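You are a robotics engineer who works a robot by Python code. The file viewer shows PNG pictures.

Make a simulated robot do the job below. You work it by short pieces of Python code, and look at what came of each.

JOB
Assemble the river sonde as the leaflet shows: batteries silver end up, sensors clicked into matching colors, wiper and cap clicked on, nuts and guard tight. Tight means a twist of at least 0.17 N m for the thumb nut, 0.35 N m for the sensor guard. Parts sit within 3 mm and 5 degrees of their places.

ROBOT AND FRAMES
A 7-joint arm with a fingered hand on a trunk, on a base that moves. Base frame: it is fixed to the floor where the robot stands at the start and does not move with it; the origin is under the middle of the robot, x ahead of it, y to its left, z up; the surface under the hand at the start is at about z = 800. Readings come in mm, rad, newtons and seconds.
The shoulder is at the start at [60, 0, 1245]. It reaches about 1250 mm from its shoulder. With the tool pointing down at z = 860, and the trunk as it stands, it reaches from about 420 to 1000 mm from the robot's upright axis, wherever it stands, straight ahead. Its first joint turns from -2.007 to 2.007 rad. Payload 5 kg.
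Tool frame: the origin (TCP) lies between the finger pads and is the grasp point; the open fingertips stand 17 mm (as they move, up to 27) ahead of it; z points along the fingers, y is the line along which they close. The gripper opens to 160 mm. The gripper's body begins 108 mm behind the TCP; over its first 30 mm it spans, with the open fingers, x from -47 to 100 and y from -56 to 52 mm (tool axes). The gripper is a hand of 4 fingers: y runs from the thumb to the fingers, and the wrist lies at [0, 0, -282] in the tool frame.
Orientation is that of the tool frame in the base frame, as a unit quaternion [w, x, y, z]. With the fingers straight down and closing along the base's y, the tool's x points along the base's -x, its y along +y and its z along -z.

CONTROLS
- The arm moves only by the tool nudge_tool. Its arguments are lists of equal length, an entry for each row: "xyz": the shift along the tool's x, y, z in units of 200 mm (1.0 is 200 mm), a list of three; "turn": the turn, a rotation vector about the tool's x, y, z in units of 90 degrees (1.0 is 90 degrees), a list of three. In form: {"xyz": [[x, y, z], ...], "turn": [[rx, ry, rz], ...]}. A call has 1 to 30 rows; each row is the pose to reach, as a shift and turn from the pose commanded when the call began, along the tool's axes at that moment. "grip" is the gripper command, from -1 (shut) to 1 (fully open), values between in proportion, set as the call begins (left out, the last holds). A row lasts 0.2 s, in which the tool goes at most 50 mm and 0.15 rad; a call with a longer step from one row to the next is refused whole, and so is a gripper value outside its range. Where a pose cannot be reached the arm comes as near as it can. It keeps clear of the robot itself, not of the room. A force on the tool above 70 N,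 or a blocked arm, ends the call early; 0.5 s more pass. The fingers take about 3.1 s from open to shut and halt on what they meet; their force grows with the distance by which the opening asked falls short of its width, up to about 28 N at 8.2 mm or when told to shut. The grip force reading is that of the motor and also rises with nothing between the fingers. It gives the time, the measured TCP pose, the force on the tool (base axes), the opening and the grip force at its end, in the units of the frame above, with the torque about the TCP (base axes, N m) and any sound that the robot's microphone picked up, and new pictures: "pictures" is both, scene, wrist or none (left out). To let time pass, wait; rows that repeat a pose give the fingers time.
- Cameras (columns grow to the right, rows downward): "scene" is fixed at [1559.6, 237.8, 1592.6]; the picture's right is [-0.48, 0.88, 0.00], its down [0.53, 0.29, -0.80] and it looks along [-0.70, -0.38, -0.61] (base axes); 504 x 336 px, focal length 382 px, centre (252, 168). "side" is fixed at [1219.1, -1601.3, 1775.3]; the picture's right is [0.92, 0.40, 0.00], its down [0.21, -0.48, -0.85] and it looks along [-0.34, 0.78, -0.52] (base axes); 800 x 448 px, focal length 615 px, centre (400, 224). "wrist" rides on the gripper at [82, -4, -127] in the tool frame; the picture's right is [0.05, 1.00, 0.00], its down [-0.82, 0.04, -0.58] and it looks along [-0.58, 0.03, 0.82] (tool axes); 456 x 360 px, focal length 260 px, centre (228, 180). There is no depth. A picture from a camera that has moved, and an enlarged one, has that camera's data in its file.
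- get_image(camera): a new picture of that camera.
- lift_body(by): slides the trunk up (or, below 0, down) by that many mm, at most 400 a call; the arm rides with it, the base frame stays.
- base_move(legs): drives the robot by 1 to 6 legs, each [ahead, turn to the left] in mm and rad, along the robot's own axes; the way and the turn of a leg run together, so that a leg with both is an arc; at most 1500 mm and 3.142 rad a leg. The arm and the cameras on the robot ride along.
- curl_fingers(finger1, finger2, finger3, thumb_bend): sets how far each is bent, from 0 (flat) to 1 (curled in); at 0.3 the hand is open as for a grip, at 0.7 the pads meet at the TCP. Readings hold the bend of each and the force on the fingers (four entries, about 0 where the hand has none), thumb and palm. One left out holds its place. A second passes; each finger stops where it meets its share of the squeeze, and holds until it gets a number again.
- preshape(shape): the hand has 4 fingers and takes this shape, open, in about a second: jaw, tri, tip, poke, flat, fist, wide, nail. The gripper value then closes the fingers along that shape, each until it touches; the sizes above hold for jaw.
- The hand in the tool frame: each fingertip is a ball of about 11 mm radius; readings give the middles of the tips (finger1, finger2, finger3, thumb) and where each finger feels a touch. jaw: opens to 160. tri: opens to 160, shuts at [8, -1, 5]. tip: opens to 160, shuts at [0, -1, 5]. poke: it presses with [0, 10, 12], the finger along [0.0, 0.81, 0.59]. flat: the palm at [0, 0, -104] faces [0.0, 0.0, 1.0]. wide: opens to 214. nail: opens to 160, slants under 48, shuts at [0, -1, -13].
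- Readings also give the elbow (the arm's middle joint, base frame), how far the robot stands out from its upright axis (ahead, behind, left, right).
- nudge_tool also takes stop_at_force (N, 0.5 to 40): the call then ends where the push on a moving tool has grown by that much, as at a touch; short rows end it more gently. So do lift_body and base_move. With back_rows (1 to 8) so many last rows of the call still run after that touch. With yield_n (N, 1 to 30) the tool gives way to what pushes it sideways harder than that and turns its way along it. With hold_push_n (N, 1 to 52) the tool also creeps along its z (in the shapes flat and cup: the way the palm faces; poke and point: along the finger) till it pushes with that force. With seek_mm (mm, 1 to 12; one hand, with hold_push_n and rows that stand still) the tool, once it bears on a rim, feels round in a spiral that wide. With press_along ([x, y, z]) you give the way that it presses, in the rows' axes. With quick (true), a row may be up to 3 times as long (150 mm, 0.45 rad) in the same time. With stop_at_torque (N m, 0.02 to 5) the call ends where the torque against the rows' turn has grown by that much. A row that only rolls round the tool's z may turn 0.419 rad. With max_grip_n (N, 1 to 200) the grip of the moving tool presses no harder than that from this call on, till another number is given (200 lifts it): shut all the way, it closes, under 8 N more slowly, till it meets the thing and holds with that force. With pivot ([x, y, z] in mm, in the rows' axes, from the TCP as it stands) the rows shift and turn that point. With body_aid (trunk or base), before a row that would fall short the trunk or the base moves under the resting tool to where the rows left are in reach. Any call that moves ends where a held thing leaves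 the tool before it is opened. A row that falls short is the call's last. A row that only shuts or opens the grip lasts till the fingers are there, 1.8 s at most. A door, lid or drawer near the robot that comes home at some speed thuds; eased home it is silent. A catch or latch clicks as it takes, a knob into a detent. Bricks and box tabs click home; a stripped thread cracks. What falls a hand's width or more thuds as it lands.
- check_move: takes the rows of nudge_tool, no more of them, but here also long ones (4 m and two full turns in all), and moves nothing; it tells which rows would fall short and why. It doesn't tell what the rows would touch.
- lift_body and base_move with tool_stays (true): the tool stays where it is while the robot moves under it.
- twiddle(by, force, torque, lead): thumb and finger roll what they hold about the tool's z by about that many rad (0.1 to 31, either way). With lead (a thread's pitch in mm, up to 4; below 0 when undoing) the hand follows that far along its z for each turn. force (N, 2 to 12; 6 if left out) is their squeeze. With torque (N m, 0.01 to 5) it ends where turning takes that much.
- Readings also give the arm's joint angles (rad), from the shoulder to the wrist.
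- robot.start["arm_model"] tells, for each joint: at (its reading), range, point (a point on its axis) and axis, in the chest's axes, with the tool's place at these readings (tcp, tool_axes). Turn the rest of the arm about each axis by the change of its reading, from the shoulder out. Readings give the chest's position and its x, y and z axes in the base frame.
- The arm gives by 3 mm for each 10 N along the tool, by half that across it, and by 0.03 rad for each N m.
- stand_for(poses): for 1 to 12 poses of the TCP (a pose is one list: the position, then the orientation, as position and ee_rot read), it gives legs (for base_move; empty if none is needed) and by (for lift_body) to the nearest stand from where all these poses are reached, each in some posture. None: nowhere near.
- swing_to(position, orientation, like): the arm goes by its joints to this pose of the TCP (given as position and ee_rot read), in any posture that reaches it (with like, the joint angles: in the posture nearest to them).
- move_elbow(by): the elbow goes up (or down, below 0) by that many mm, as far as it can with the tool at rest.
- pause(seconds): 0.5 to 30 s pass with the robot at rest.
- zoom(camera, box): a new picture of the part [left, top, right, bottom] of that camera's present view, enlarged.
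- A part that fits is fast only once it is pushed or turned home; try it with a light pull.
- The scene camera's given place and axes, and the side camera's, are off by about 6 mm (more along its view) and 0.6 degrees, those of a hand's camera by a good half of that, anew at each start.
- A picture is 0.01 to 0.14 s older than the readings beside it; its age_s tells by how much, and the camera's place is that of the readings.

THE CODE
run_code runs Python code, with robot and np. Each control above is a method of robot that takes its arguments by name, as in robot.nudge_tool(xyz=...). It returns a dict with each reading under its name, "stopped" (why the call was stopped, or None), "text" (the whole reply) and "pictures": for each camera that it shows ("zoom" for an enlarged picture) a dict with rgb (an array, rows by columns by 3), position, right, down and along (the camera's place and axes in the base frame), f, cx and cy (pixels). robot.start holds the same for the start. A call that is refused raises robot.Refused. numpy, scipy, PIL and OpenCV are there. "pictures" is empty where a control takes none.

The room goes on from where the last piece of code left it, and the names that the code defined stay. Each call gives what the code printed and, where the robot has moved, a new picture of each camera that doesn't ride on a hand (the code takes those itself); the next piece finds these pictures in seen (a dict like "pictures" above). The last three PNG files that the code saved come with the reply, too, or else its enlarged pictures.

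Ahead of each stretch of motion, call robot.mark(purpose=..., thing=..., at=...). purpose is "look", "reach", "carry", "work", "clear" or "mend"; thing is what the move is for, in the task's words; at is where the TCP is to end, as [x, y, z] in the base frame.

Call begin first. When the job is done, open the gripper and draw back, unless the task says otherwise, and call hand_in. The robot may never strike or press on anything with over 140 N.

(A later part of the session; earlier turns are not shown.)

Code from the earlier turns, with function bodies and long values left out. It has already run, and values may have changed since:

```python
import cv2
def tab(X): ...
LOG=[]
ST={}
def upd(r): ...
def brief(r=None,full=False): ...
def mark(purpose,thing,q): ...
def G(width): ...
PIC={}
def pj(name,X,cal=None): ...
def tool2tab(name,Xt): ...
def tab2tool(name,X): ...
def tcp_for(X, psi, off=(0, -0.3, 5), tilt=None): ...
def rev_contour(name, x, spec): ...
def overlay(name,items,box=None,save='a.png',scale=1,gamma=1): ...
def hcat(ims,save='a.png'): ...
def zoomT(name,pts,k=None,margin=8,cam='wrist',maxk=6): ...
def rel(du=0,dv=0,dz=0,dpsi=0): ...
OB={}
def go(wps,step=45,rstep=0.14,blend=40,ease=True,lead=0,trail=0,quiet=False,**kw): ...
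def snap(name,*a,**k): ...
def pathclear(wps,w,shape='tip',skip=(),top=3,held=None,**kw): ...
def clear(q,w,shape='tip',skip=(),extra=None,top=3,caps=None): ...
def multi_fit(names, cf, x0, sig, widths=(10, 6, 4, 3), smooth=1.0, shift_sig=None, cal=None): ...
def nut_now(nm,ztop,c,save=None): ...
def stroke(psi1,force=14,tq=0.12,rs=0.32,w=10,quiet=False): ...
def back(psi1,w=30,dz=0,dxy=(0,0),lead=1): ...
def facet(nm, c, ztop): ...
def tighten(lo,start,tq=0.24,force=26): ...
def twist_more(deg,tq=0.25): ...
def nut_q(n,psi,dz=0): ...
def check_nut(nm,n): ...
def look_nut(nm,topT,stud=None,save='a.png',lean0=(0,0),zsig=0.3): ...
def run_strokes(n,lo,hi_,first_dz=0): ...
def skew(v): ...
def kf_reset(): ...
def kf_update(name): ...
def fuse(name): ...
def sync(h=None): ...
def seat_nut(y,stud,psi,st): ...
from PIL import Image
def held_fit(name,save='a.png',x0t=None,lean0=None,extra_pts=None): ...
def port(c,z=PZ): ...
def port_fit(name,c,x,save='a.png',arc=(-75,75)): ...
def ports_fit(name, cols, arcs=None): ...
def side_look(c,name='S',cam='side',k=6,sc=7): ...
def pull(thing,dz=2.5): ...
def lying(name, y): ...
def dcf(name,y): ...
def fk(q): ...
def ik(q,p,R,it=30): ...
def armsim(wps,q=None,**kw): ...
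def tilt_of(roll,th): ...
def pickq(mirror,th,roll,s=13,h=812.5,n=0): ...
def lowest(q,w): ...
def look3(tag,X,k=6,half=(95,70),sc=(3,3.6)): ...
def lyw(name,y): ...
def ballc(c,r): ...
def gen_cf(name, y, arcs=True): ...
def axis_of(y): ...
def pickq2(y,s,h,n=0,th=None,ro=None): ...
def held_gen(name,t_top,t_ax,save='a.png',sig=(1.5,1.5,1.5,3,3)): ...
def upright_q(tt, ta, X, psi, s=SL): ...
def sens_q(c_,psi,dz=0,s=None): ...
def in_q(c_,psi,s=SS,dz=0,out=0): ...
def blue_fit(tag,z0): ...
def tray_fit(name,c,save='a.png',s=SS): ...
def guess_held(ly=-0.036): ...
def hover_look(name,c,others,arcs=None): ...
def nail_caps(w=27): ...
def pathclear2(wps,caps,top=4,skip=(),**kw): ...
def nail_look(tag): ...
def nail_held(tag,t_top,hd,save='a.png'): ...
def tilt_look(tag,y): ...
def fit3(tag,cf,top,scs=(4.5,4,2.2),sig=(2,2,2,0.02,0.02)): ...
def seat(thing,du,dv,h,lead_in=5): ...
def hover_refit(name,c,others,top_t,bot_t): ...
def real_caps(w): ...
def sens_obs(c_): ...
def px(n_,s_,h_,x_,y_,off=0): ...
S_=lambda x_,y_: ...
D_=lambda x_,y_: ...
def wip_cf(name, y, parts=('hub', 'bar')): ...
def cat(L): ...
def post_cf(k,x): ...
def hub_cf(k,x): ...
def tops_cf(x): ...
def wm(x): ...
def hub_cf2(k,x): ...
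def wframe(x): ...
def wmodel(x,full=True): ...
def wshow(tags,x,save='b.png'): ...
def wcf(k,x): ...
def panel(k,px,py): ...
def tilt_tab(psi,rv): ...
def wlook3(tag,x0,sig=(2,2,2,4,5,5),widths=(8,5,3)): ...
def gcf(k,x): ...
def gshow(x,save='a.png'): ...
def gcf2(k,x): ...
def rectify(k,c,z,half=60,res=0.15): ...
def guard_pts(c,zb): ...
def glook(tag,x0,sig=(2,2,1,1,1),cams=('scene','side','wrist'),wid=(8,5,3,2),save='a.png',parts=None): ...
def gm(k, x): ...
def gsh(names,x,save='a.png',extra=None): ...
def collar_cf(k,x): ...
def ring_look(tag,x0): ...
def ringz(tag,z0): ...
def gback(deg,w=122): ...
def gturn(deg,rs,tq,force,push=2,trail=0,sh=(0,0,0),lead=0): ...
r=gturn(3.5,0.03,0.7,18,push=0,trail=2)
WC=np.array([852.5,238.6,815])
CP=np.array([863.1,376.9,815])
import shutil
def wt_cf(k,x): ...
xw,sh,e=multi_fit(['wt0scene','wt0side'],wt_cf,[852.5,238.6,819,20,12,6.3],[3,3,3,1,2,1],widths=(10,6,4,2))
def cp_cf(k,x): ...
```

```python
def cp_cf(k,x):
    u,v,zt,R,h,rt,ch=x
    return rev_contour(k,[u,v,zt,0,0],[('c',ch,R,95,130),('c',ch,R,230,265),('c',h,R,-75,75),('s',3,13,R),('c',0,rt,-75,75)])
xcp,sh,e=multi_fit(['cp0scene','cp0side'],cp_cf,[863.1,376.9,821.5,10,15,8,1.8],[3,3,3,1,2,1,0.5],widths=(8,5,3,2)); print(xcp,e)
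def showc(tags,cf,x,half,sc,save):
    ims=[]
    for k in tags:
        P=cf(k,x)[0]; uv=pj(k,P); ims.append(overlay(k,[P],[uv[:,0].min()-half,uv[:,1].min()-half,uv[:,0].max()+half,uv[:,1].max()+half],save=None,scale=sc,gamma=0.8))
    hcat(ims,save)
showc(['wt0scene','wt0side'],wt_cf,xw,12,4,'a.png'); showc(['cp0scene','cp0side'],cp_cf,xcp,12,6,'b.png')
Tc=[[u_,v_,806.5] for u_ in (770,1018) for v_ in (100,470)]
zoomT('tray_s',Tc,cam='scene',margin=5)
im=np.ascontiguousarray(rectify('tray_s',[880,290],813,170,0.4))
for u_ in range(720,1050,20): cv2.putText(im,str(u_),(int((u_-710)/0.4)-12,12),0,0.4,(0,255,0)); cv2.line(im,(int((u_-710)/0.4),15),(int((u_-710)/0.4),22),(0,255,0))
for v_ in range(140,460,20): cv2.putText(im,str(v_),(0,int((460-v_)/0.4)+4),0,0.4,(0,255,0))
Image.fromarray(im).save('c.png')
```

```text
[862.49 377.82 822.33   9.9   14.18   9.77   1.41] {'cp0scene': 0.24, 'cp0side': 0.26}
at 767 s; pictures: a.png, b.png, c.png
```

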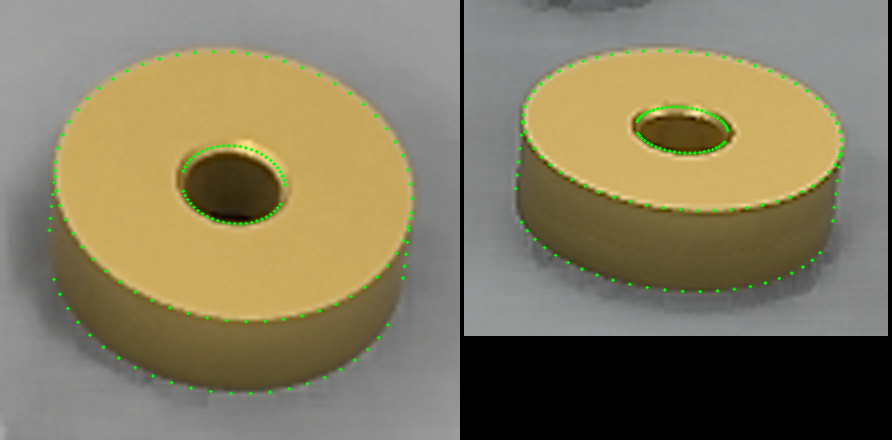

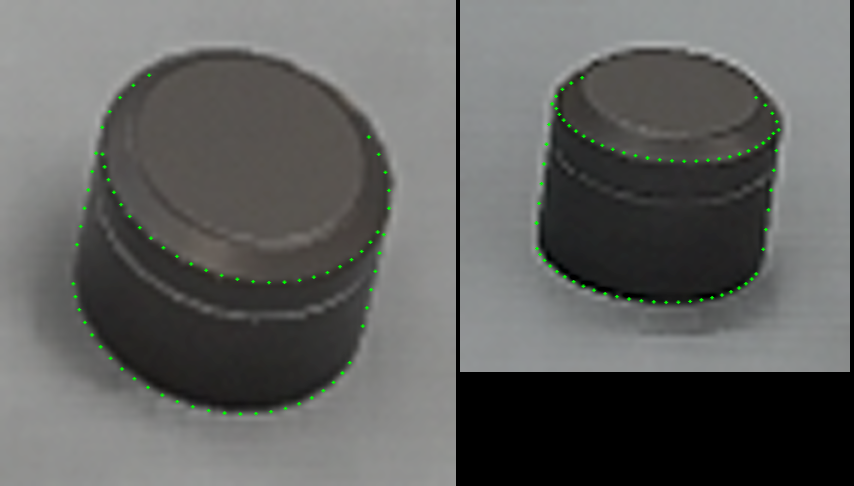

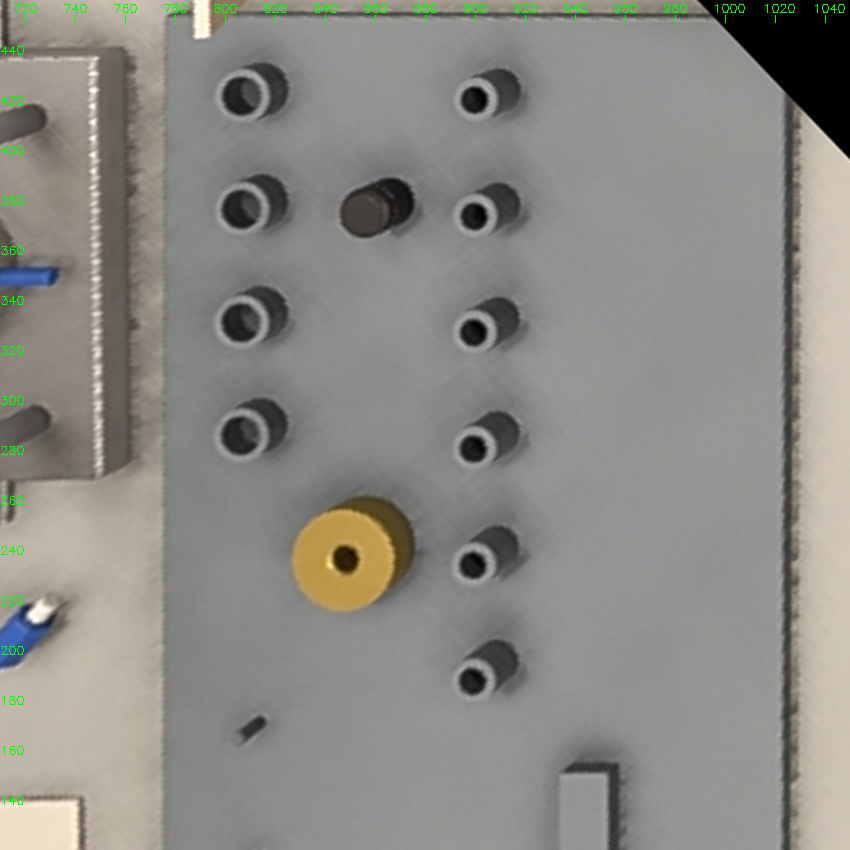

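```python
import re,json
rows=[]
for t in LOG:
    if not t: continue
    d=dict(l.split(': ',1) for l in t.split('\n') if ': ' in l)
    if d.get('shape') in ('nail','tip') and 'fingertips' in d:
        ft=json.loads(d['fingertips']); rows.append((d['shape'],float(d['time_s']),float(d['gripper_width']),float(d['grasp_force']),ft[0][1:],ft[1][1:],ft[3][1:],d['finger forces'],d['ft_force'],json.loads(d['position'])[2],d.get('touch')))
for r_ in rows:
    if r_[0]=='nail': print(*r_[1:])
print('tip'); 
for r_ in rows[-16:]:
    if r_[0]=='tip': print(*r_[1:7])
```

```text
482.8 159.9 0.1 [124.6, -15.0] [89.0, 7.1] [-89.0, 5.9] [0.1, 0.0, 0.0, 0.0, 0.0, 0.0] [0.2, -0.3, -0.8] 866.1 None
486.4 28.3 0.0 [124.6, -15.0] [24.1, -11.4] [-26.4, -13.8] [0.0, 0.1, 0.1, 0.0, 0.1, 0.1] [-0.9, 0.7, -0.6] 837.9 None
489.3 28.4 0.1 [124.6, -15.0] [24.0, -11.5] [-26.4, -13.8] [0.0, 1.6, 0.1, 0.0, 0.0, 0.0] [-0.5, 0.5, 1.4] 797.8 [-, [-0.5, 17.9, -0.9], -, -]
491.3 10.4 4.9 [116.2, -8.0] [14.1, -11.9] [-20.6, -14.7] [3.2, 3.9, 3.0, 0.1, 3.8, 0.1] [-2.9, 3.2, 5.5] 798.1 [[30.0, 115.9, 1.2], [-0.1, 5.9, -12.1], [-29.8, 115.2, 0.7], [0.5, -10.0, -11.4]]
492.7 10.3 4.9 [100.1, 2.1] [14.1, -11.9] [-20.6, -14.7] [0.1, 4.0, 0.0, 0.0, 3.7, 0.0] [-0.6, -0.2, -0.2] 819.5 [-, [-0.2, 4.4, -11.5], -, [0.1, -9.7, -11.7]]
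495.7 10.3 5.2 [100.1, 2.1] [14.1, -11.9] [-20.6, -14.7] [0.0, 4.0, 5.2, 0.0, 3.7, 0.0] [0.7, -2.1, 4.5] 816.9 [-, [0.5, 5.3, -10.9], [-30.4, 102.1, 8.6], [0.6, -10.0, -11.0]]
497.2 10.3 5.0 [100.1, 2.1] [14.1, -11.9] [-20.6, -14.7] [0.0, 4.0, 0.4, 0.1, 3.6, 0.1] [-0.4, 0.8, 0.4] 807.7 [-, [0.6, 5.6, -10.4], [-29.9, 100.1, 11.8], [0.3, -9.9, -11.1]]
497.7 10.3 5.1 [100.1, 2.1] [14.1, -11.9] [-20.6, -14.7] [0.0, 4.0, 1.3, 0.0, 3.8, 0.1] [-0.4, -0.3, 0.4] 807.5 [-, [-1.0, 4.8, -11.1], [-29.9, 99.5, 9.3], [-0.3, -9.5, -10.9]]
499.4 23.4 0.2 [122.8, -11.2] [22.2, -10.9] [-25.5, -13.1] [0.0, 0.1, 0.0, 0.0, 0.1, 0.0] [-0.4, 0.1, -0.8] 807.2 None
499.9 23.4 0.0 [123.6, -14.9] [22.2, -10.9] [-25.5, -13.1] [0.1, 0.0, 0.1, 0.0, 0.1, 0.0] [-0.4, -0.6, -0.3] 807.2 None
502.0 23.4 0.1 [125.0, -15.8] [23.0, -10.8] [-25.5, -13.1] [0.1, 0.0, 0.1, 0.0, 0.0, 0.0] [0.2, 0.1, -0.5] 861.4 None
545.7 159.5 0.0 [122.8, -12.2] [85.4, 8.7] [-84.9, 6.9] [0.0, 0.0, 0.1, 0.0, 0.0, 0.1] [0.4, 0.5, 0.4] 1011.1 None
549.7 28.6 0.1 [124.8, -15.0] [24.6, -11.4] [-27.2, -13.9] [0.0, 0.0, 0.0, 0.0, 0.0, 0.0] [0.2, 0.2, 0.0] 830.2 None
552.3 28.7 0.1 [124.8, -15.0] [24.6, -11.4] [-27.2, -13.9] [0.1, 0.9, 0.0, 0.0, 0.0, 0.0] [0.6, 0.0, 1.3] 798.8 [-, [0.4, 19.2, -1.9], -, -]
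554.4 11.0 5.2 [116.3, -6.3] [13.7, -11.5] [-20.0, -13.7] [2.8, 3.8, 2.8, 0.1, 3.6, 0.0] [-0.3, 3.2, 6.2] 799.9 [[29.5, 116.0, 0.6], [-0.4, 6.1, -11.0], [-30.0, 115.8, 0.5], [-0.5, -10.7, -10.2]]
555.6 10.5 4.5 [108.6, -2.3] [13.7, -11.5] [-20.0, -13.7] [0.0, 4.5, 0.0, 0.0, 4.2, 0.0] [-0.5, 0.2, 0.6] 820.7 [-, [-0.6, 5.9, -10.9], -, [-0.3, -9.7, -9.9]]
560.5 9.8 4.9 [108.6, -2.3] [14.6, -10.5] [-20.0, -13.7] [0.0, 4.0, 0.0, 0.1, 3.6, 0.0] [-0.6, -0.3, 0.0] 807.6 [-, [-0.4, 5.4, -10.4], -, [0.1, -8.3, -10.1]]
561.0 9.9 4.2 [108.6, -2.3] [14.6, -10.5] [-19.0, -14.4] [0.0, 4.5, 0.1, 0.0, 4.5, 0.0] [0.1, 0.9, 1.7] 806.1 [-, [0.2, 6.3, -10.2], -, [-0.1, -8.8, -10.9]]
562.5 24.8 0.0 [122.1, -12.9] [23.6, -12.2] [-25.3, -14.3] [0.0, 0.0, 0.0, 0.0, 0.1, 0.1] [0.9, -1.0, -0.2] 805.8 None
563.0 24.8 0.1 [126.2, -15.0] [23.6, -12.2] [-25.3, -14.3] [0.0, 0.1, 0.0, 0.0, 0.0, 0.0] [-0.2, -0.1, 0.7] 805.8 None
564.7 24.8 0.0 [123.8, -14.1] [23.6, -12.2] [-25.3, -14.3] [0.0, 0.0, 0.1, 0.1, 0.1, 0.1] [0.1, 0.5, -0.4] 884.6 None
662.3 159.0 0.2 [124.8, -15.3] [89.2, 6.4] [-87.9, 5.4] [0.1, 0.0, 0.0, 0.1, 0.0, 0.0] [-0.5, -0.8, -0.6] 1021.5 None
667.1 29.4 0.0 [124.8, -15.3] [24.4, -11.6] [-26.9, -13.8] [0.0, 0.0, 0.0, 0.1, 0.0, 0.0] [-0.2, 0.2, -1.2] 831.5 None
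669.2 30.0 0.1 [124.8, -15.3] [24.4, -11.6] [-26.9, -13.8] [0.0, 1.2, 0.0, 0.0, 0.3, 0.0] [-0.6, 0.3, 0.2] 806.1 [-, [-4.2, 18.4, -2.2], -, -]
671.3 13.8 11.7 [101.7, 1.7] [16.0, -13.2] [-19.7, -15.2] [0.0, 10.9, 0.0, 0.0, 10.5, 0.0] [-0.9, -0.8, 2.5] 806.0 [-, [0.2, 9.1, -11.5], -, [-0.4, -10.8, -14.0]]
673.1 13.7 12.0 [97.0, 4.3] [16.0, -13.2] [-19.7, -15.2] [0.0, 9.3, 0.0, 0.0, 9.4, 0.0] [0.1, -0.7, -0.8] 817.2 [-, [-0.1, 8.3, -13.3], -, [-0.4, -10.8, -15.4]]
674.2 14.1 2.7 [102.9, 0.4] [15.9, -12.2] [-21.0, -14.5] [0.0, 4.2, 0.0, 0.1, 4.5, 0.0] [0.4, 0.3, 1.8] 806.5 [-, [0.4, 9.6, -10.2], -, [-0.1, -12.6, -11.1]]
675.3 15.2 2.1 [112.7, -5.0] [17.3, -11.5] [-21.0, -14.5] [0.0, 4.4, 0.0, 0.0, 7.8, 0.1] [-0.5, -0.1, 6.9] 806.1 [-, [-0.4, 11.3, -8.3], -, [0.0, -16.7, -6.7]]
676.0 14.3 12.4 [104.5, -1.3] [16.5, -12.5] [-19.7, -14.7] [0.1, 11.7, 0.1, 0.1, 12.3, 0.0] [-0.1, 0.2, 5.0] 805.1 [-, [0.6, 9.2, -10.6], -, [-0.3, -11.9, -11.5]]
677.7 13.4 11.4 [95.3, 4.0] [16.5, -12.5] [-19.7, -14.7] [0.0, 9.4, 0.0, 0.1, 9.4, 0.0] [0.7, 0.2, 0.2] 817.0 [-, [0.0, 8.6, -13.3], -, [0.6, -10.5, -14.5]]
679.2 13.4 11.7 [95.3, 4.0] [16.5, -12.5] [-19.7, -14.7] [0.0, 9.4, 0.1, 0.0, 9.4, 0.0] [-0.3, -0.1, 0.6] 899.3 [-, [-0.9, 8.1, -13.6], -, [-0.1, -9.7, -14.4]]
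685.4 13.3 12.1 [94.3, 5.5] [16.5, -12.5] [-19.6, -13.8] [0.0, 9.7, 0.0, 0.0, 9.7, 0.0] [-0.4, -1.8, 0.5] 1012.8 [-, [-0.4, 7.8, -13.6], -, [0.1, -10.6, -14.1]]
688.0 9.5 11.8 [94.3, 5.5] [12.7, -13.1] [-17.2, -15.0] [0.0, 9.6, 0.0, 0.1, 7.7, 0.0] [1.1, -1.9, 3.6] 989.5 [-, [-0.4, 6.7, -8.0], -, [0.0, -10.5, -13.6]]
689.4 10.5 12.3 [94.3, 5.5] [12.8, -13.1] [-15.6, -16.2] [0.1, 10.6, 0.1, 0.0, 9.1, 0.1] [-1.6, -6.3, 5.4] 989.0 [-, [0.5, 8.0, -12.9], -, [0.9, -9.7, -14.1]]
690.1 8.0 11.6 [94.3, 5.5] [13.2, -13.0] [-16.3, -14.2] [0.0, 0.0, 0.0, 0.0, 0.1, 0.0] [-4.2, -11.0, -6.5] 989.6 None
693.1 30.9 0.0 [122.3, -12.4] [25.4, -11.8] [-27.5, -13.4] [0.0, 0.0, 0.0, 0.0, 0.1, 0.0] [0.3, -0.2, 0.1] 992.0 None
694.7 30.9 0.0 [122.3, -12.4] [25.4, -11.8] [-27.5, -13.4] [0.1, 0.0, 0.0, 0.1, 0.0, 0.1] [-0.4, 0.7, 0.7] 1021.9 None
tip
701.7 14.7 11.4 [105.6, -1.2] [16.4, 6.3] [-19.4, 3.1]
703.2 14.6 11.6 [97.5, 3.9] [16.4, 6.3] [-19.4, 3.1]
704.5 13.5 11.8 [97.5, 3.9] [13.5, 3.8] [-16.2, 1.2]
705.5 10.9 12.4 [97.5, 3.9] [12.0, 5.2] [-17.1, 3.6]
706.6 26.0 0.0 [120.5, -10.8] [22.2, 5.9] [-24.9, 4.1]
708.3 26.9 0.1 [121.7, -12.1] [22.8, 5.8] [-24.9, 4.1]
709.9 16.2 5.6 [107.3, -2.4] [16.7, 6.0] [-19.3, 4.4]
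711.7 16.2 5.6 [93.8, 3.7] [18.1, 6.8] [-19.3, 4.4]
712.8 16.2 6.6 [93.8, 3.7] [18.1, 6.8] [-19.3, 4.4]
715.5 24.9 0.1 [124.3, -13.8] [22.1, 6.2] [-24.8, 3.5]
717.5 24.5 0.1 [124.3, -13.8] [22.1, 6.2] [-24.8, 3.5]
719.2 24.7 0.0 [124.3, -13.8] [23.3, 7.3] [-24.8, 3.5]
720.5 14.2 3.6 [112.7, -5.2] [16.8, 6.8] [-19.9, 4.0]
721.7 13.4 3.9 [106.1, -0.7] [16.8, 6.8] [-20.8, 4.1]
723.2 25.2 0.1 [125.2, -14.7] [23.8, 6.7] [-26.6, 4.4]
726.1 158.4 0.0 [122.9, -12.7] [91.4, 6.0] [-93.2, 4.9]
at 767 s; pictures: none, as the robot has not moved
```

```python
def cylp(u,v,r_,z0,z1): return np.array([[u+rr*np.cos(t),v+rr*np.sin(t),z_] for t in np.radians(np.arange(0,360,20)) for rr,z_ in ((r_,z0+3),(r_,(z0+z1)/2),(r_,z1),(r_/2,z1))])
OB['guard']=guard_pts([693.7,-406.7],899.4)
for i in range(4): OB['bs%d'%i]=cylp(810.8,289.1+45.1*i,10.2,806.5,818.5)
for i in range(6): OB['ss%d'%i]=cylp(906.3,192+46.5*i,8.2,806.5,822.5)
for i in range(3): OB['np%d'%i]=cylp(812,171-56*i,2.6,806.5,818)
OB['weight']=cylp(852.4,239.5,20,806.5,818.6); OB['cap']=cylp(862.5,377.8,10,806.5,822.7)
print(ST['psi'],tab(ST['cp']),ST['tilt'])
c=tab(ST['cp']); Z=np.zeros(3)
WW=[(c[0],c[1],1098,-148,Z),(815,-390,1098,-110),(890,-150,1020,-45),(852.4,225,925,8),(852.4,239.5,880,8)]
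print(pathclear(WW,125,'jaw',top=6,blend=[22,70,90,30])); armsim(WW,blend=[22,70,90,30])
print(clear((852.4,239.5,880,8,Z),160,'tip',top=4))
for ps in (4,8,12): print(ps,clear((852.4,239.5,806,ps,Z),0,skip=('tray','weight'),top=4,caps=nail_caps(47)))
for ps in (-5,-3,-1,1): print(ps,clear((862.5,377.8,806,ps,Z),0,skip=('tray','weight','cap'),top=5,caps=nail_caps(30)))
```

```text
-148.67481777876947 [ 692.67 -407.51 1007.4 ] [ 0.58 -0.03  0.  ]
[(9.6, 'guard', 'f0', [693.0, -408.0, 1026.0, -149.0]), (27.8, 'wiper', 'o0', [693.0, -408.0, 1014.0, -149.0]), (29.5, 'leaf', 'o1', [693.0, -408.0, 1026.0, -149.0]), (33.7, 'in_purple', 'f0', [693.0, -408.0, 1014.0, -149.0]), (43.3, 'ss0', 'o0', [852.0, 240.0, 880.0, 8.0]), (48.5, 'np0', 'o0', [852.0, 240.0, 880.0, 8.0])]
 end q [-0.27  0.91 -0.35  1.73  0.51  0.6   1.31] max err 0.0 min margin 0.26 forearm axis to pole0 164 elbow [ 562.  253. 1522.] j6 [ 852.  239. 1162.]
[(47.6, 'bs1', 't0'), (47.7, 'ss0', 'o'), (51.7, 'np0', 'o'), (54.1, 'np1', 'o')]
4 [(4.5, 'np1', 'o'), (5.5, 'np0', 'o'), (12.0, 'ss0', 'o'), (15.0, 'bs0', 't1')]
8 [(7.2, 'ss0', 'o'), (10.8, 'np0', 'o'), (10.9, 'bs0', 't1'), (12.9, 'np1', 'o')]
12 [(2.8, 'ss0', 'o'), (6.9, 'bs0', 't1'), (14.6, 'rail', 'o'), (16.1, 'np0', 'o')]
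-5 [(-8.9, 'bs0', 'o'), (1.1, 'ss2', 'o'), (7.1, 'ss1', 'o'), (12.4, 'bs1', 'o'), (16.8, 'ss5', 't1')]
-3 [(-5.6, 'bs0', 'o'), (-2.1, 'ss2', 'o'), (3.6, 'ss1', 'o'), (14.5, 'bs1', 'o'), (15.1, 'ss3', 'o')]
-1 [(-5.2, 'ss2', 'o'), (-2.5, 'bs0', 'o'), (0.5, 'ss1', 'o'), (13.1, 'ss3', 'o'), (16.7, 'bs1', 'o')]
1 [(-8.5, 'ss2', 'o'), (-1.6, 'ss1', 'o'), (0.5, 'bs0', 'o'), (11.2, 'ss3', 'o'), (18.9, 'bs1', 'o')]
at 767 s; pictures: none, as the robot has not moved
```

```python
mark('clear','sensor guard',WW[0])
r=go([rel()],ease=False,grip=G(126),quiet=True)
mark('reach','brass weight',(852.4,239.5,806))
r=go(WW,step=[26,44,46,40,24],blend=[22,70,90,30])
r=upd(robot.preshape(shape='nail')); brief(r)
def wt_look(tag,x0,cams=('wrist',),sig=(3,3,0.3),save='a.png'):
    c=np.array(x0[:3]); pts=[c+[a_,b_,z_] for a_ in (-24,24) for b_ in (-24,24) for z_ in (-14,2)]
    names=[]
    for cam in cams: zoomT(tag+cam,pts,cam=cam,margin=12); names.append(tag+cam)
    cf=lambda k,x: rev_contour(k,[x[0],x[1],x[2],0,0],[('c',0,20,-50,50),('c',0,20,130,230),('c',12,20,-40,40),('c',0,6.3,100,260)])
    x,sh,e=multi_fit(names,cf,x0,sig,widths=(10,6,4,3)); print(x,e,'top in tool',tab2tool(names[-1],x) if 'wrist' in names[-1] else '')
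    hcat([overlay(k,[cf(k,x)[0]],save=None,scale=720/PIC[k]['rgb'].shape[0]) for k in names],save); return x
xw1=wt_look('wt1',[852.4,239.5,818.8])
xr=ringz('gr8',899.4)
```

```text
t 775.3 tab [863.75 237.55 881.4 ] yaw 7.09 zax [-0.002, -0.0, -1.0] F [0.0, 0.4, 0.1] T [-0.01, -0.02, 0.01] w 126.2 gf 0.0 stop None
   > joints allow a turn about the tool's z of: [2.094, -5.585]
t 776.2 tab [863.72 237.65 881.4 ] yaw 6.98 zax [-0.002, -0.0, -1.0] F [0.0, -0.5, 0.6] T [0.0, 0.01, 0.01] w 157.9 gf 0.1 stop None
[851.5  239.07 818.94] {'wt1wrist': 0.34} top in tool [-10.79  -3.26  62.21]
ring [ 693.66 -406.7   899.39] {'gr8scene': 0.22, 'gr8side': 0.3}
at 776 s; pictures: scene, side, a.png, b.png
```

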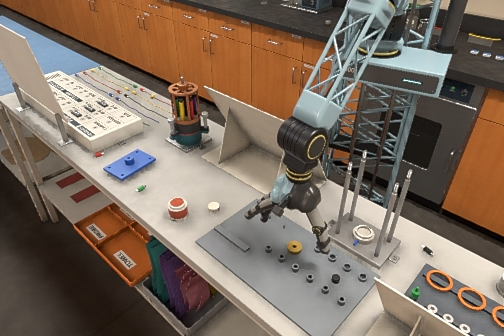

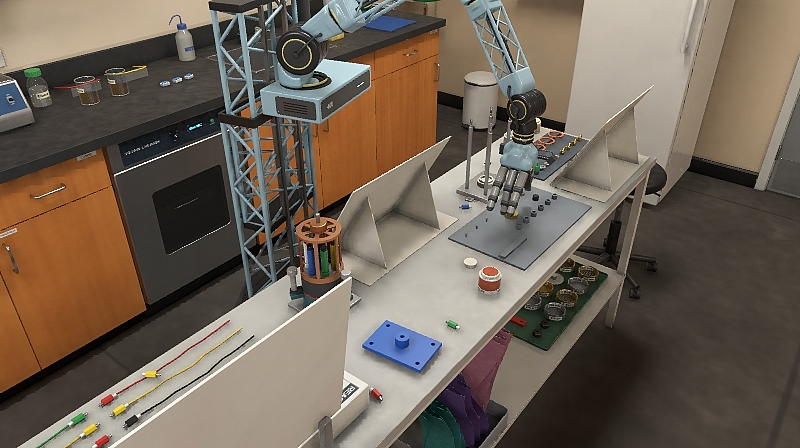

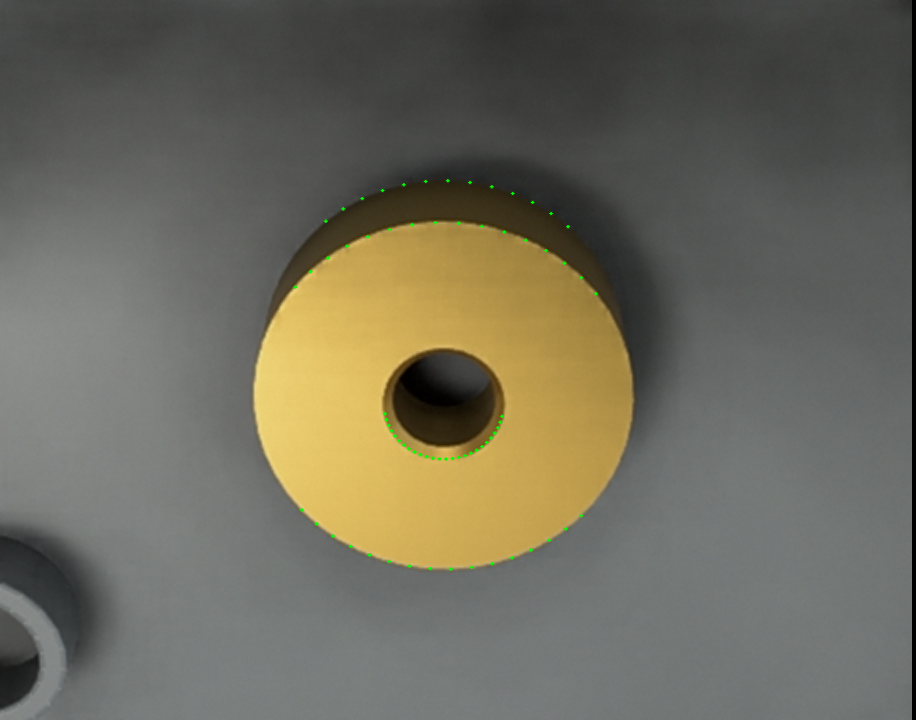

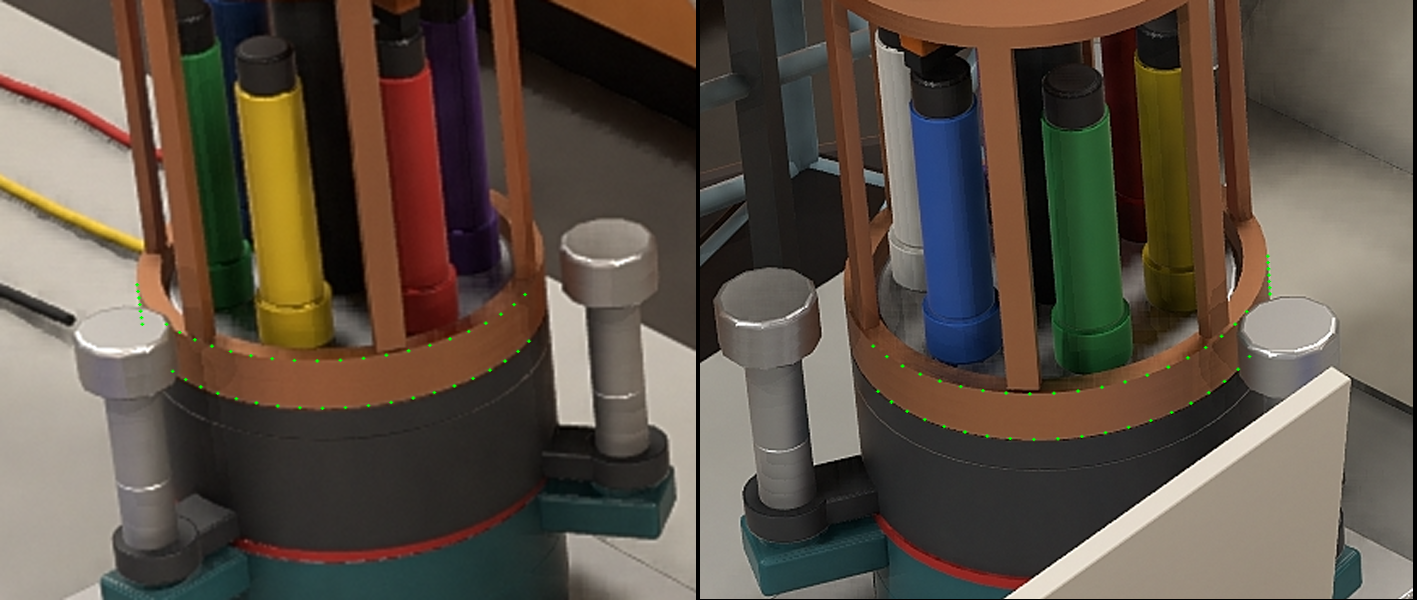

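```python
sync(7)
q=(*tcp_for([851.7,239.2,828],8,(0,-0.8,0)),8,Z); print(q)
mark('reach','brass weight',(q[0],q[1],806))
r=go([(q[0],q[1],850,8,Z),q],step=[7,6],blend=3,lead=1,grip=G(46),trail=1,max_grip_n=6)
print(r['fingertips'])
xw2=wt_look('wt2',xw1)
look3('wt2b',[852,239.5,825],half=(150,90))
```

```text
(np.float64(851.8113384807681), np.float64(238.40778554500673), np.float64(828.0), 8, array([0., 0., 0.]))
t 781.2 tab [850.44 238.54 828.1 ] yaw 8.00 zax [0.003, 0.005, -1.0] F [0.0, 0.6, -0.2] T [0.0, 0.0, 0.02] w 46.6 gf 0.1 stop None
   > joints allow a turn about the tool's z of: [2.094, -5.585]
[[29.6, 124.3, -14.5], [-0.1, 32.8, -10.9], [-30.4, 125.3, -15.3], [0.0, -35.7, -13.7]]
[852.24 239.48 818.89] {'wt2wrist': 0.37} top in tool [ 0.67 -0.42  9.43]
at 781 s; pictures: scene, side, a.png, b.png
```

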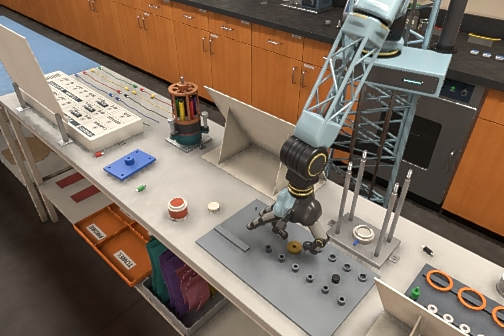

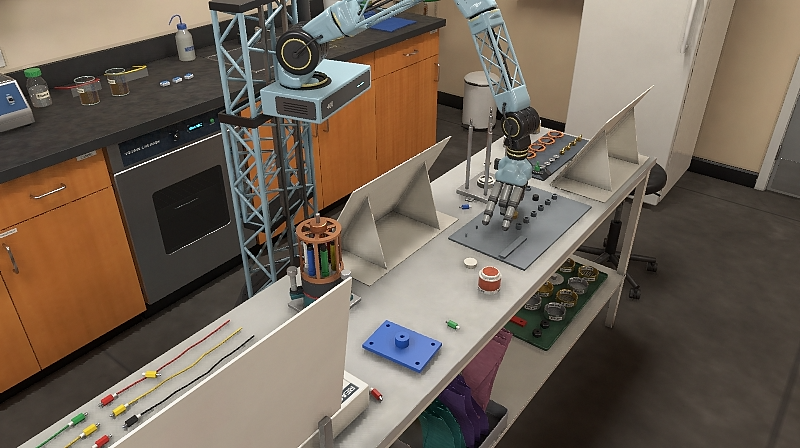

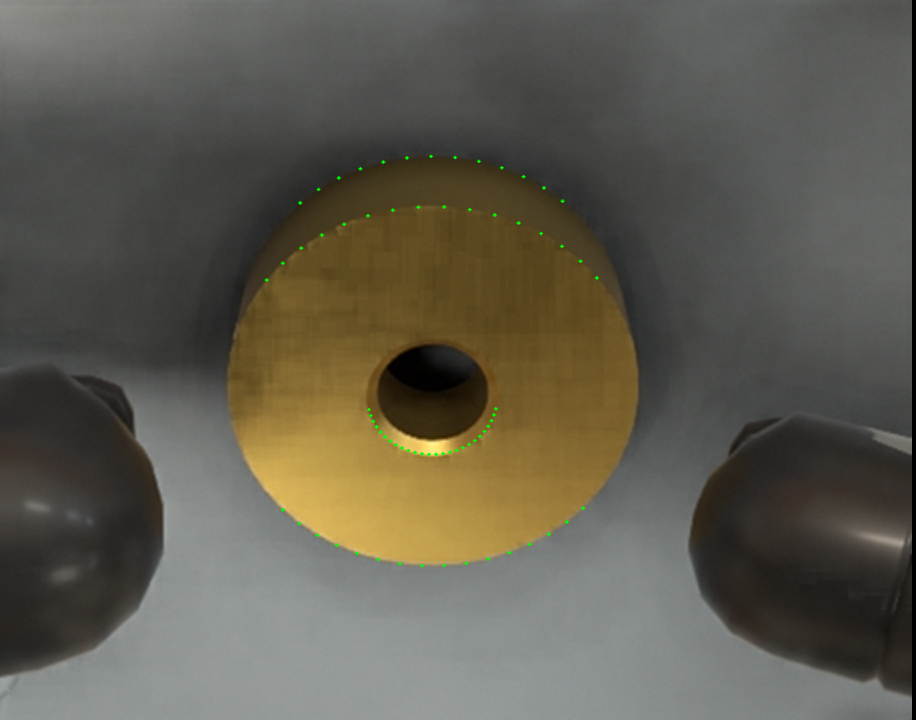

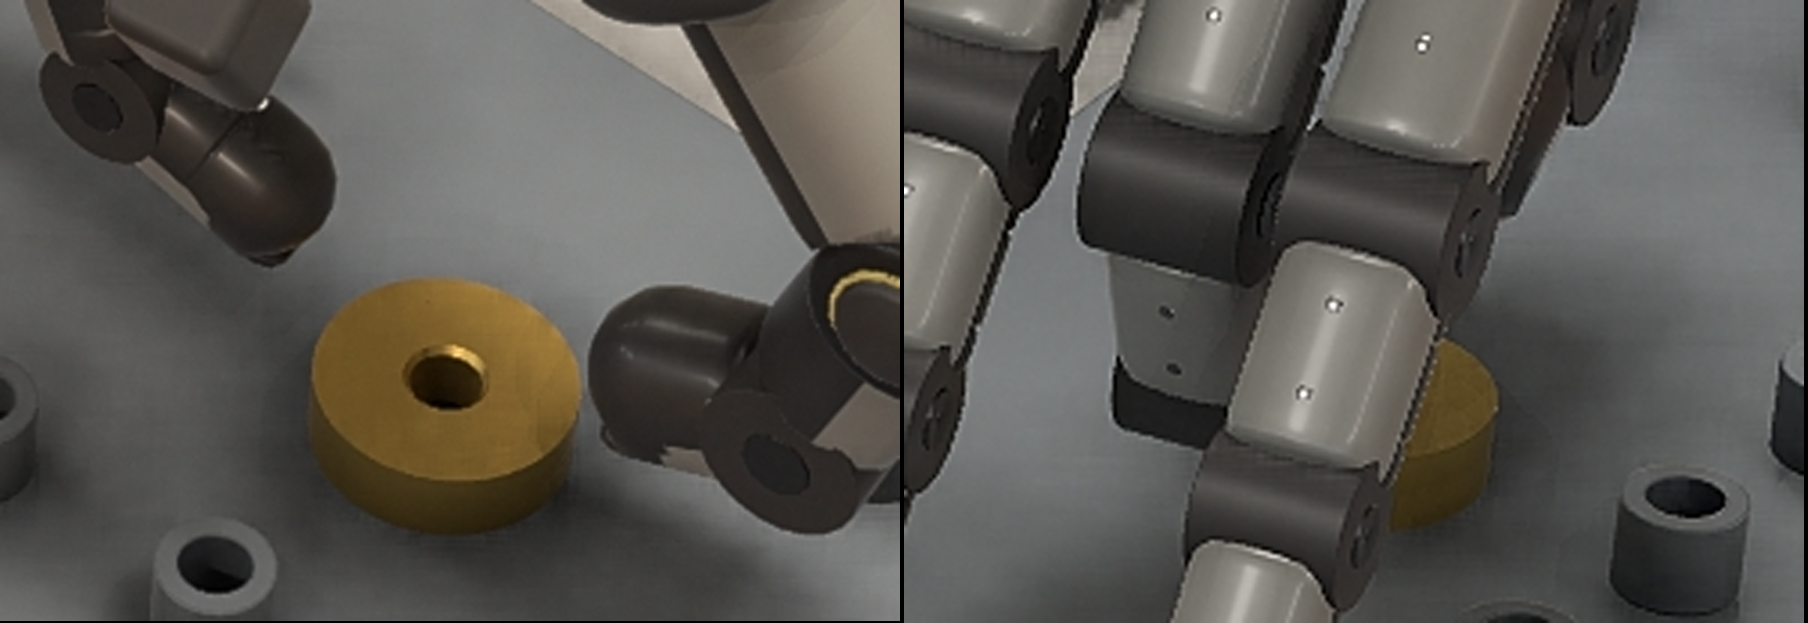

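```python
r=go([rel(0.6,-0.2,-16),rel(0.6,-0.2,-25)],step=[5,2.5],blend=1,ease=False,stop_at_force=3)
print(r['finger forces'],r['fingertips'])
r=upd(robot.nudge_tool(xyz=[[0,0,0]],turn=[[0,0,0]],grip=-1,max_grip_n=8,hold_push_n=4)); sync(8); brief(r)
print(r['finger forces'],r['fingertips'])
xw3=wt_look('wt3',xw2)
```

```text
t 783.3 tab [850.85 238.96 807.  ] yaw 8.00 zax [0.003, 0.005, -1.0] F [0.0, -0.2, 1.6] T [-0.04, 0.03, -0.01] w 47.5 gf 0.0 stop stopped in row 7: the force on the tool changed by as much as was asked; the commanded pose now lies on the row's line, as far along as the tool got
   > touch: [-, [-2.7, 26.8, -0.3], -, -]
   > joints allow a turn about the tool's z of: [2.094, -5.585]
   > stopped in row 7: the force on the tool changed by as much as was asked; the commanded pose now lies on the row's line, as far along as the tool got
[0.1, 1.6, 0.1, 0.0, 0.1, 0.0] [[29.6, 124.3, -14.5], [-0.6, 33.1, -12.4], [-30.4, 125.3, -15.3], [0.0, -35.7, -13.7]]
t 785.1 tab [852.44 236.49 807.  ] yaw 8.01 zax [0.008, -0.017, -1.0] F [-1.7, -3.1, 5.9] T [-0.71, 0.07, -0.01] w 35.4 gf 8.1 stop None
   > touch: [[30.6, 116.2, 1.2], [1.8, 19.4, -12.2], [-29.7, 117.4, 0.8], [-1.1, -21.0, -12.7]]
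   > joints allow a turn about the tool's z of: [2.094, -5.585]
[3.3, 6.3, 3.2, 0.1, 6.8, 0.0] [[29.9, 115.8, -7.7], [0.1, 27.4, -12.6], [-29.8, 116.6, -8.0], [-0.1, -30.5, -14.4]]
[852.18 237.32 819.35] {'wt3wrist': 0.65} top in tool [ -0.43  -1.01 -12.41]
at 785 s; pictures: scene, side, a.png
```

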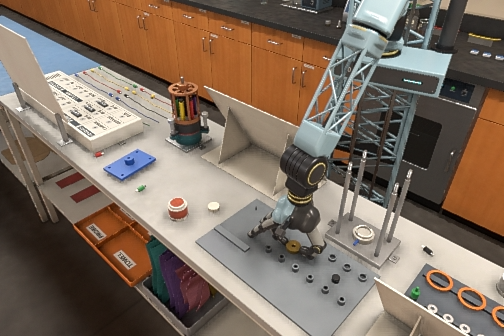

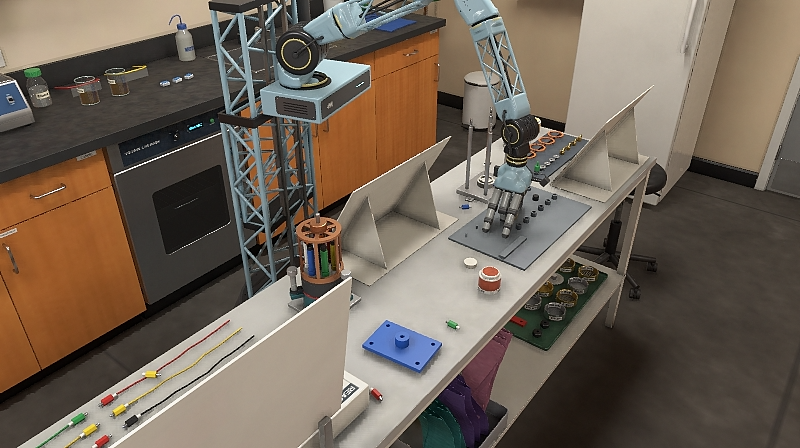

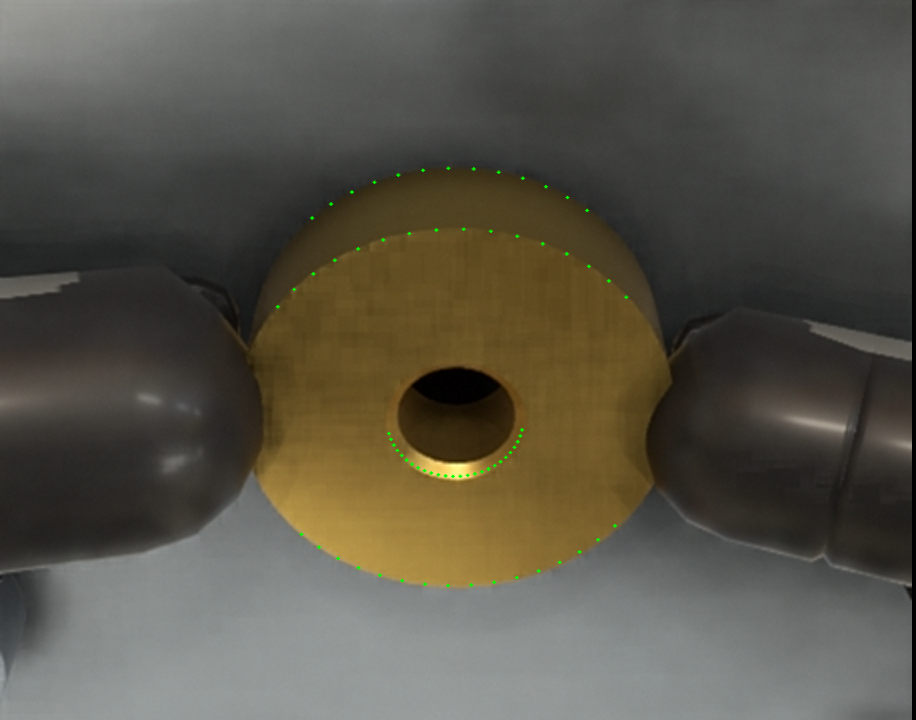

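```python
mark('carry','brass weight',(693.7,-406.7,1036))
c=tab(ST['cp'])
r=go([(c[0],c[1],c[2]+13,8,Z)],step=6,lead=1,trail=4,grip=-1,max_grip_n=13)
print(r['finger forces'],r['fingertips'])
snap('wt4'); X=tool2tab('wt4',np.array([-0.4,-1,-12.2]))
xw4=wt_look('wt4',X,sig=(2,2,2))
look3('wt4b',X,half=(110,70))
```

```text
t 787.0 tab [852.04 237.21 819.5 ] yaw 8.01 zax [-0.003, 0.016, -1.0] F [0.2, -1.5, 0.1] T [-0.17, 0.05, 0.0] w 34.1 gf 12.5 stop None
   > mean force: [0.13, -0.41, 0.33]
   > touch: [[30.3, 109.5, 8.1], [0.9, 19.2, -11.4], [-30.0, 107.7, 7.8], [-2.1, -20.9, -12.8]]
   > joints allow a turn about the tool's z of: [2.094, -5.585]
[0.5, 11.1, 1.0, 0.0, 11.0, 0.0] [[29.9, 108.2, -2.0], [0.1, 27.4, -12.6], [-29.8, 106.9, -0.9], [0.4, -30.1, -13.7]]
[852.7  237.52 832.74] {'wt4wrist': 0.33} top in tool [  0.26  -0.79 -13.33]
at 787 s; pictures: scene, side, a.png, b.png
```

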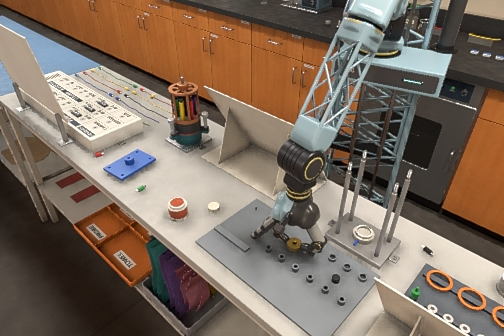

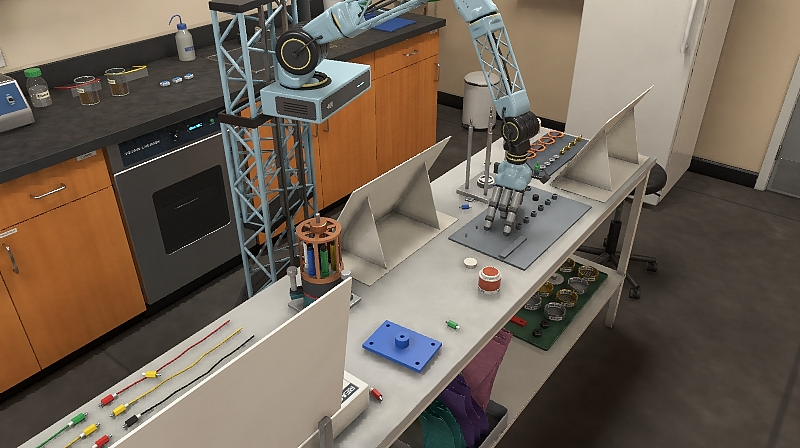

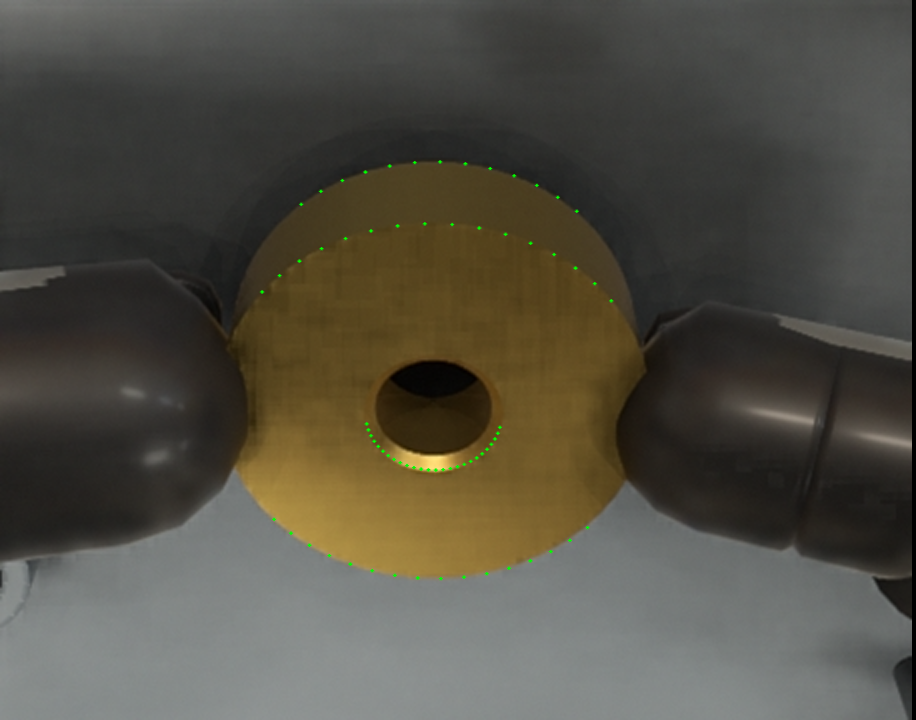

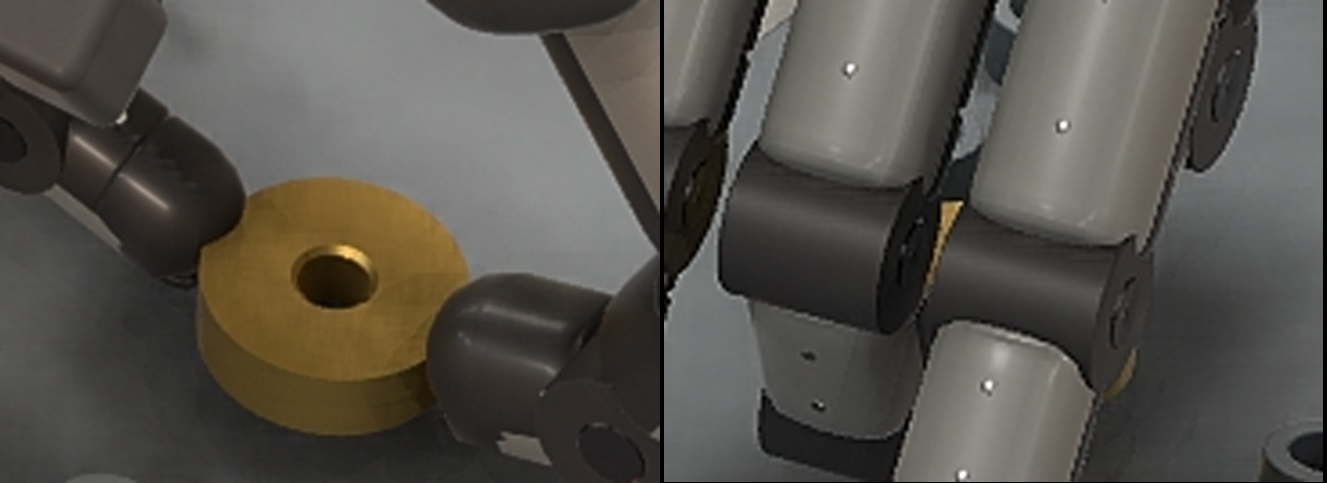

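```python
r=go([rel(6,-8,70)],step=16)
sync(8); print(r['finger forces'],r['fingertips'])
snap('wt5'); X=tool2tab('wt5',np.array([0.2,-0.8,-13.2]))
xw5=wt_look('wt5',X,sig=(2,2,2))
def wt_cf5(k,x):
    sp=[('c',0,20,-50,50),('c',0,20,130,230),('c',12,20,-40,40)] if 'wrist' in k else [('c',0,20,140,220),('c',0,20,-55,45),('c',12,20,-55,45)]
    return rev_contour(k,x,sp+[('c',0,6.3,100,260)])
zoomT('wt5scene',[X+[a_,b_,z_] for a_ in (-24,24) for b_ in (-24,24) for z_ in (-14,2)],cam='scene',margin=12)
x,sh,e=multi_fit(['wt5wrist','wt5scene'],wt_cf5,[*xw5,0,0],[2,2,2,0.05,0.05],widths=(6,4,3),shift_sig={'wt5scene':3}); print(x[:3],np.degrees(x[3:]),e)
showc(['wt5scene'],wt_cf5,x,40,4,'b.png')
del OB['weight']
heldW=[((0,-1,-7),(0,-1,-7.1),21)]
capsW=nail_caps(36)+[(np.array(a_,float),np.array(b_,float),r_,'held') for a_,b_,r_ in heldW]
WP=[(880,-150,1040,20),(790,-385,1090,30),(693.7,-406.7,1090,30),(693.7,-406.7,1066,30)]
print(pathclear2(WP,capsW,top=6,blend=[90,60,18])); armsim(WP,blend=[90,60,18])
```

```text
t 788.8 tab [857.88 228.94 887.6 ] yaw 8.01 zax [-0.006, 0.021, -1.0] F [-0.8, -0.5, -1.7] T [0.01, -0.03, 0.02] w 34.1 gf 12.8 stop None
   > touch: [-, [0.5, 19.3, -12.3], -, [-2.0, -20.4, -13.2]]
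   > joints allow a turn about the tool's z of: [2.094, -5.411]
[0.1, 11.0, 0.0, 0.0, 10.9, 0.0] [[30.4, 108.1, -0.4], [0.1, 27.4, -12.6], [-30.0, 107.3, 0.4], [0.4, -30.1, -13.7]]
[858.25 229.72 900.67] {'wt5wrist': 0.26} top in tool [  0.11  -0.79 -13.12]
[858.27 229.69 900.65] [-0.27  0.82] {'wt5wrist': 0.28, 'wt5scene': 0.22}
[(-7.1, 'guard', 'held', [694.0, -407.0, 1066.0, 30.0]), (44.9, 'wiper', 'held', [694.0, -407.0, 1066.0, 30.0]), (51.0, 'post', 'held', [694.0, -407.0, 1066.0, 30.0]), (58.5, 'np1', 'o', [858.0, 223.0, 890.0, 8.0]), (61.7, 'leaf', 't1', [739.0, -397.0, 1090.0, 30.0]), (62.5, 'ss0', 'o', [858.0, 223.0, 890.0, 8.0])]
 end q [ 0.74  0.63 -0.36  1.74  0.28  0.83  0.08] max err 0.0 min margin 0.79 forearm axis to pole0 188 elbow [ 475. -111. 1628.] j6 [ 694. -407. 1348.]
at 789 s; pictures: scene, side, a.png, b.png
```

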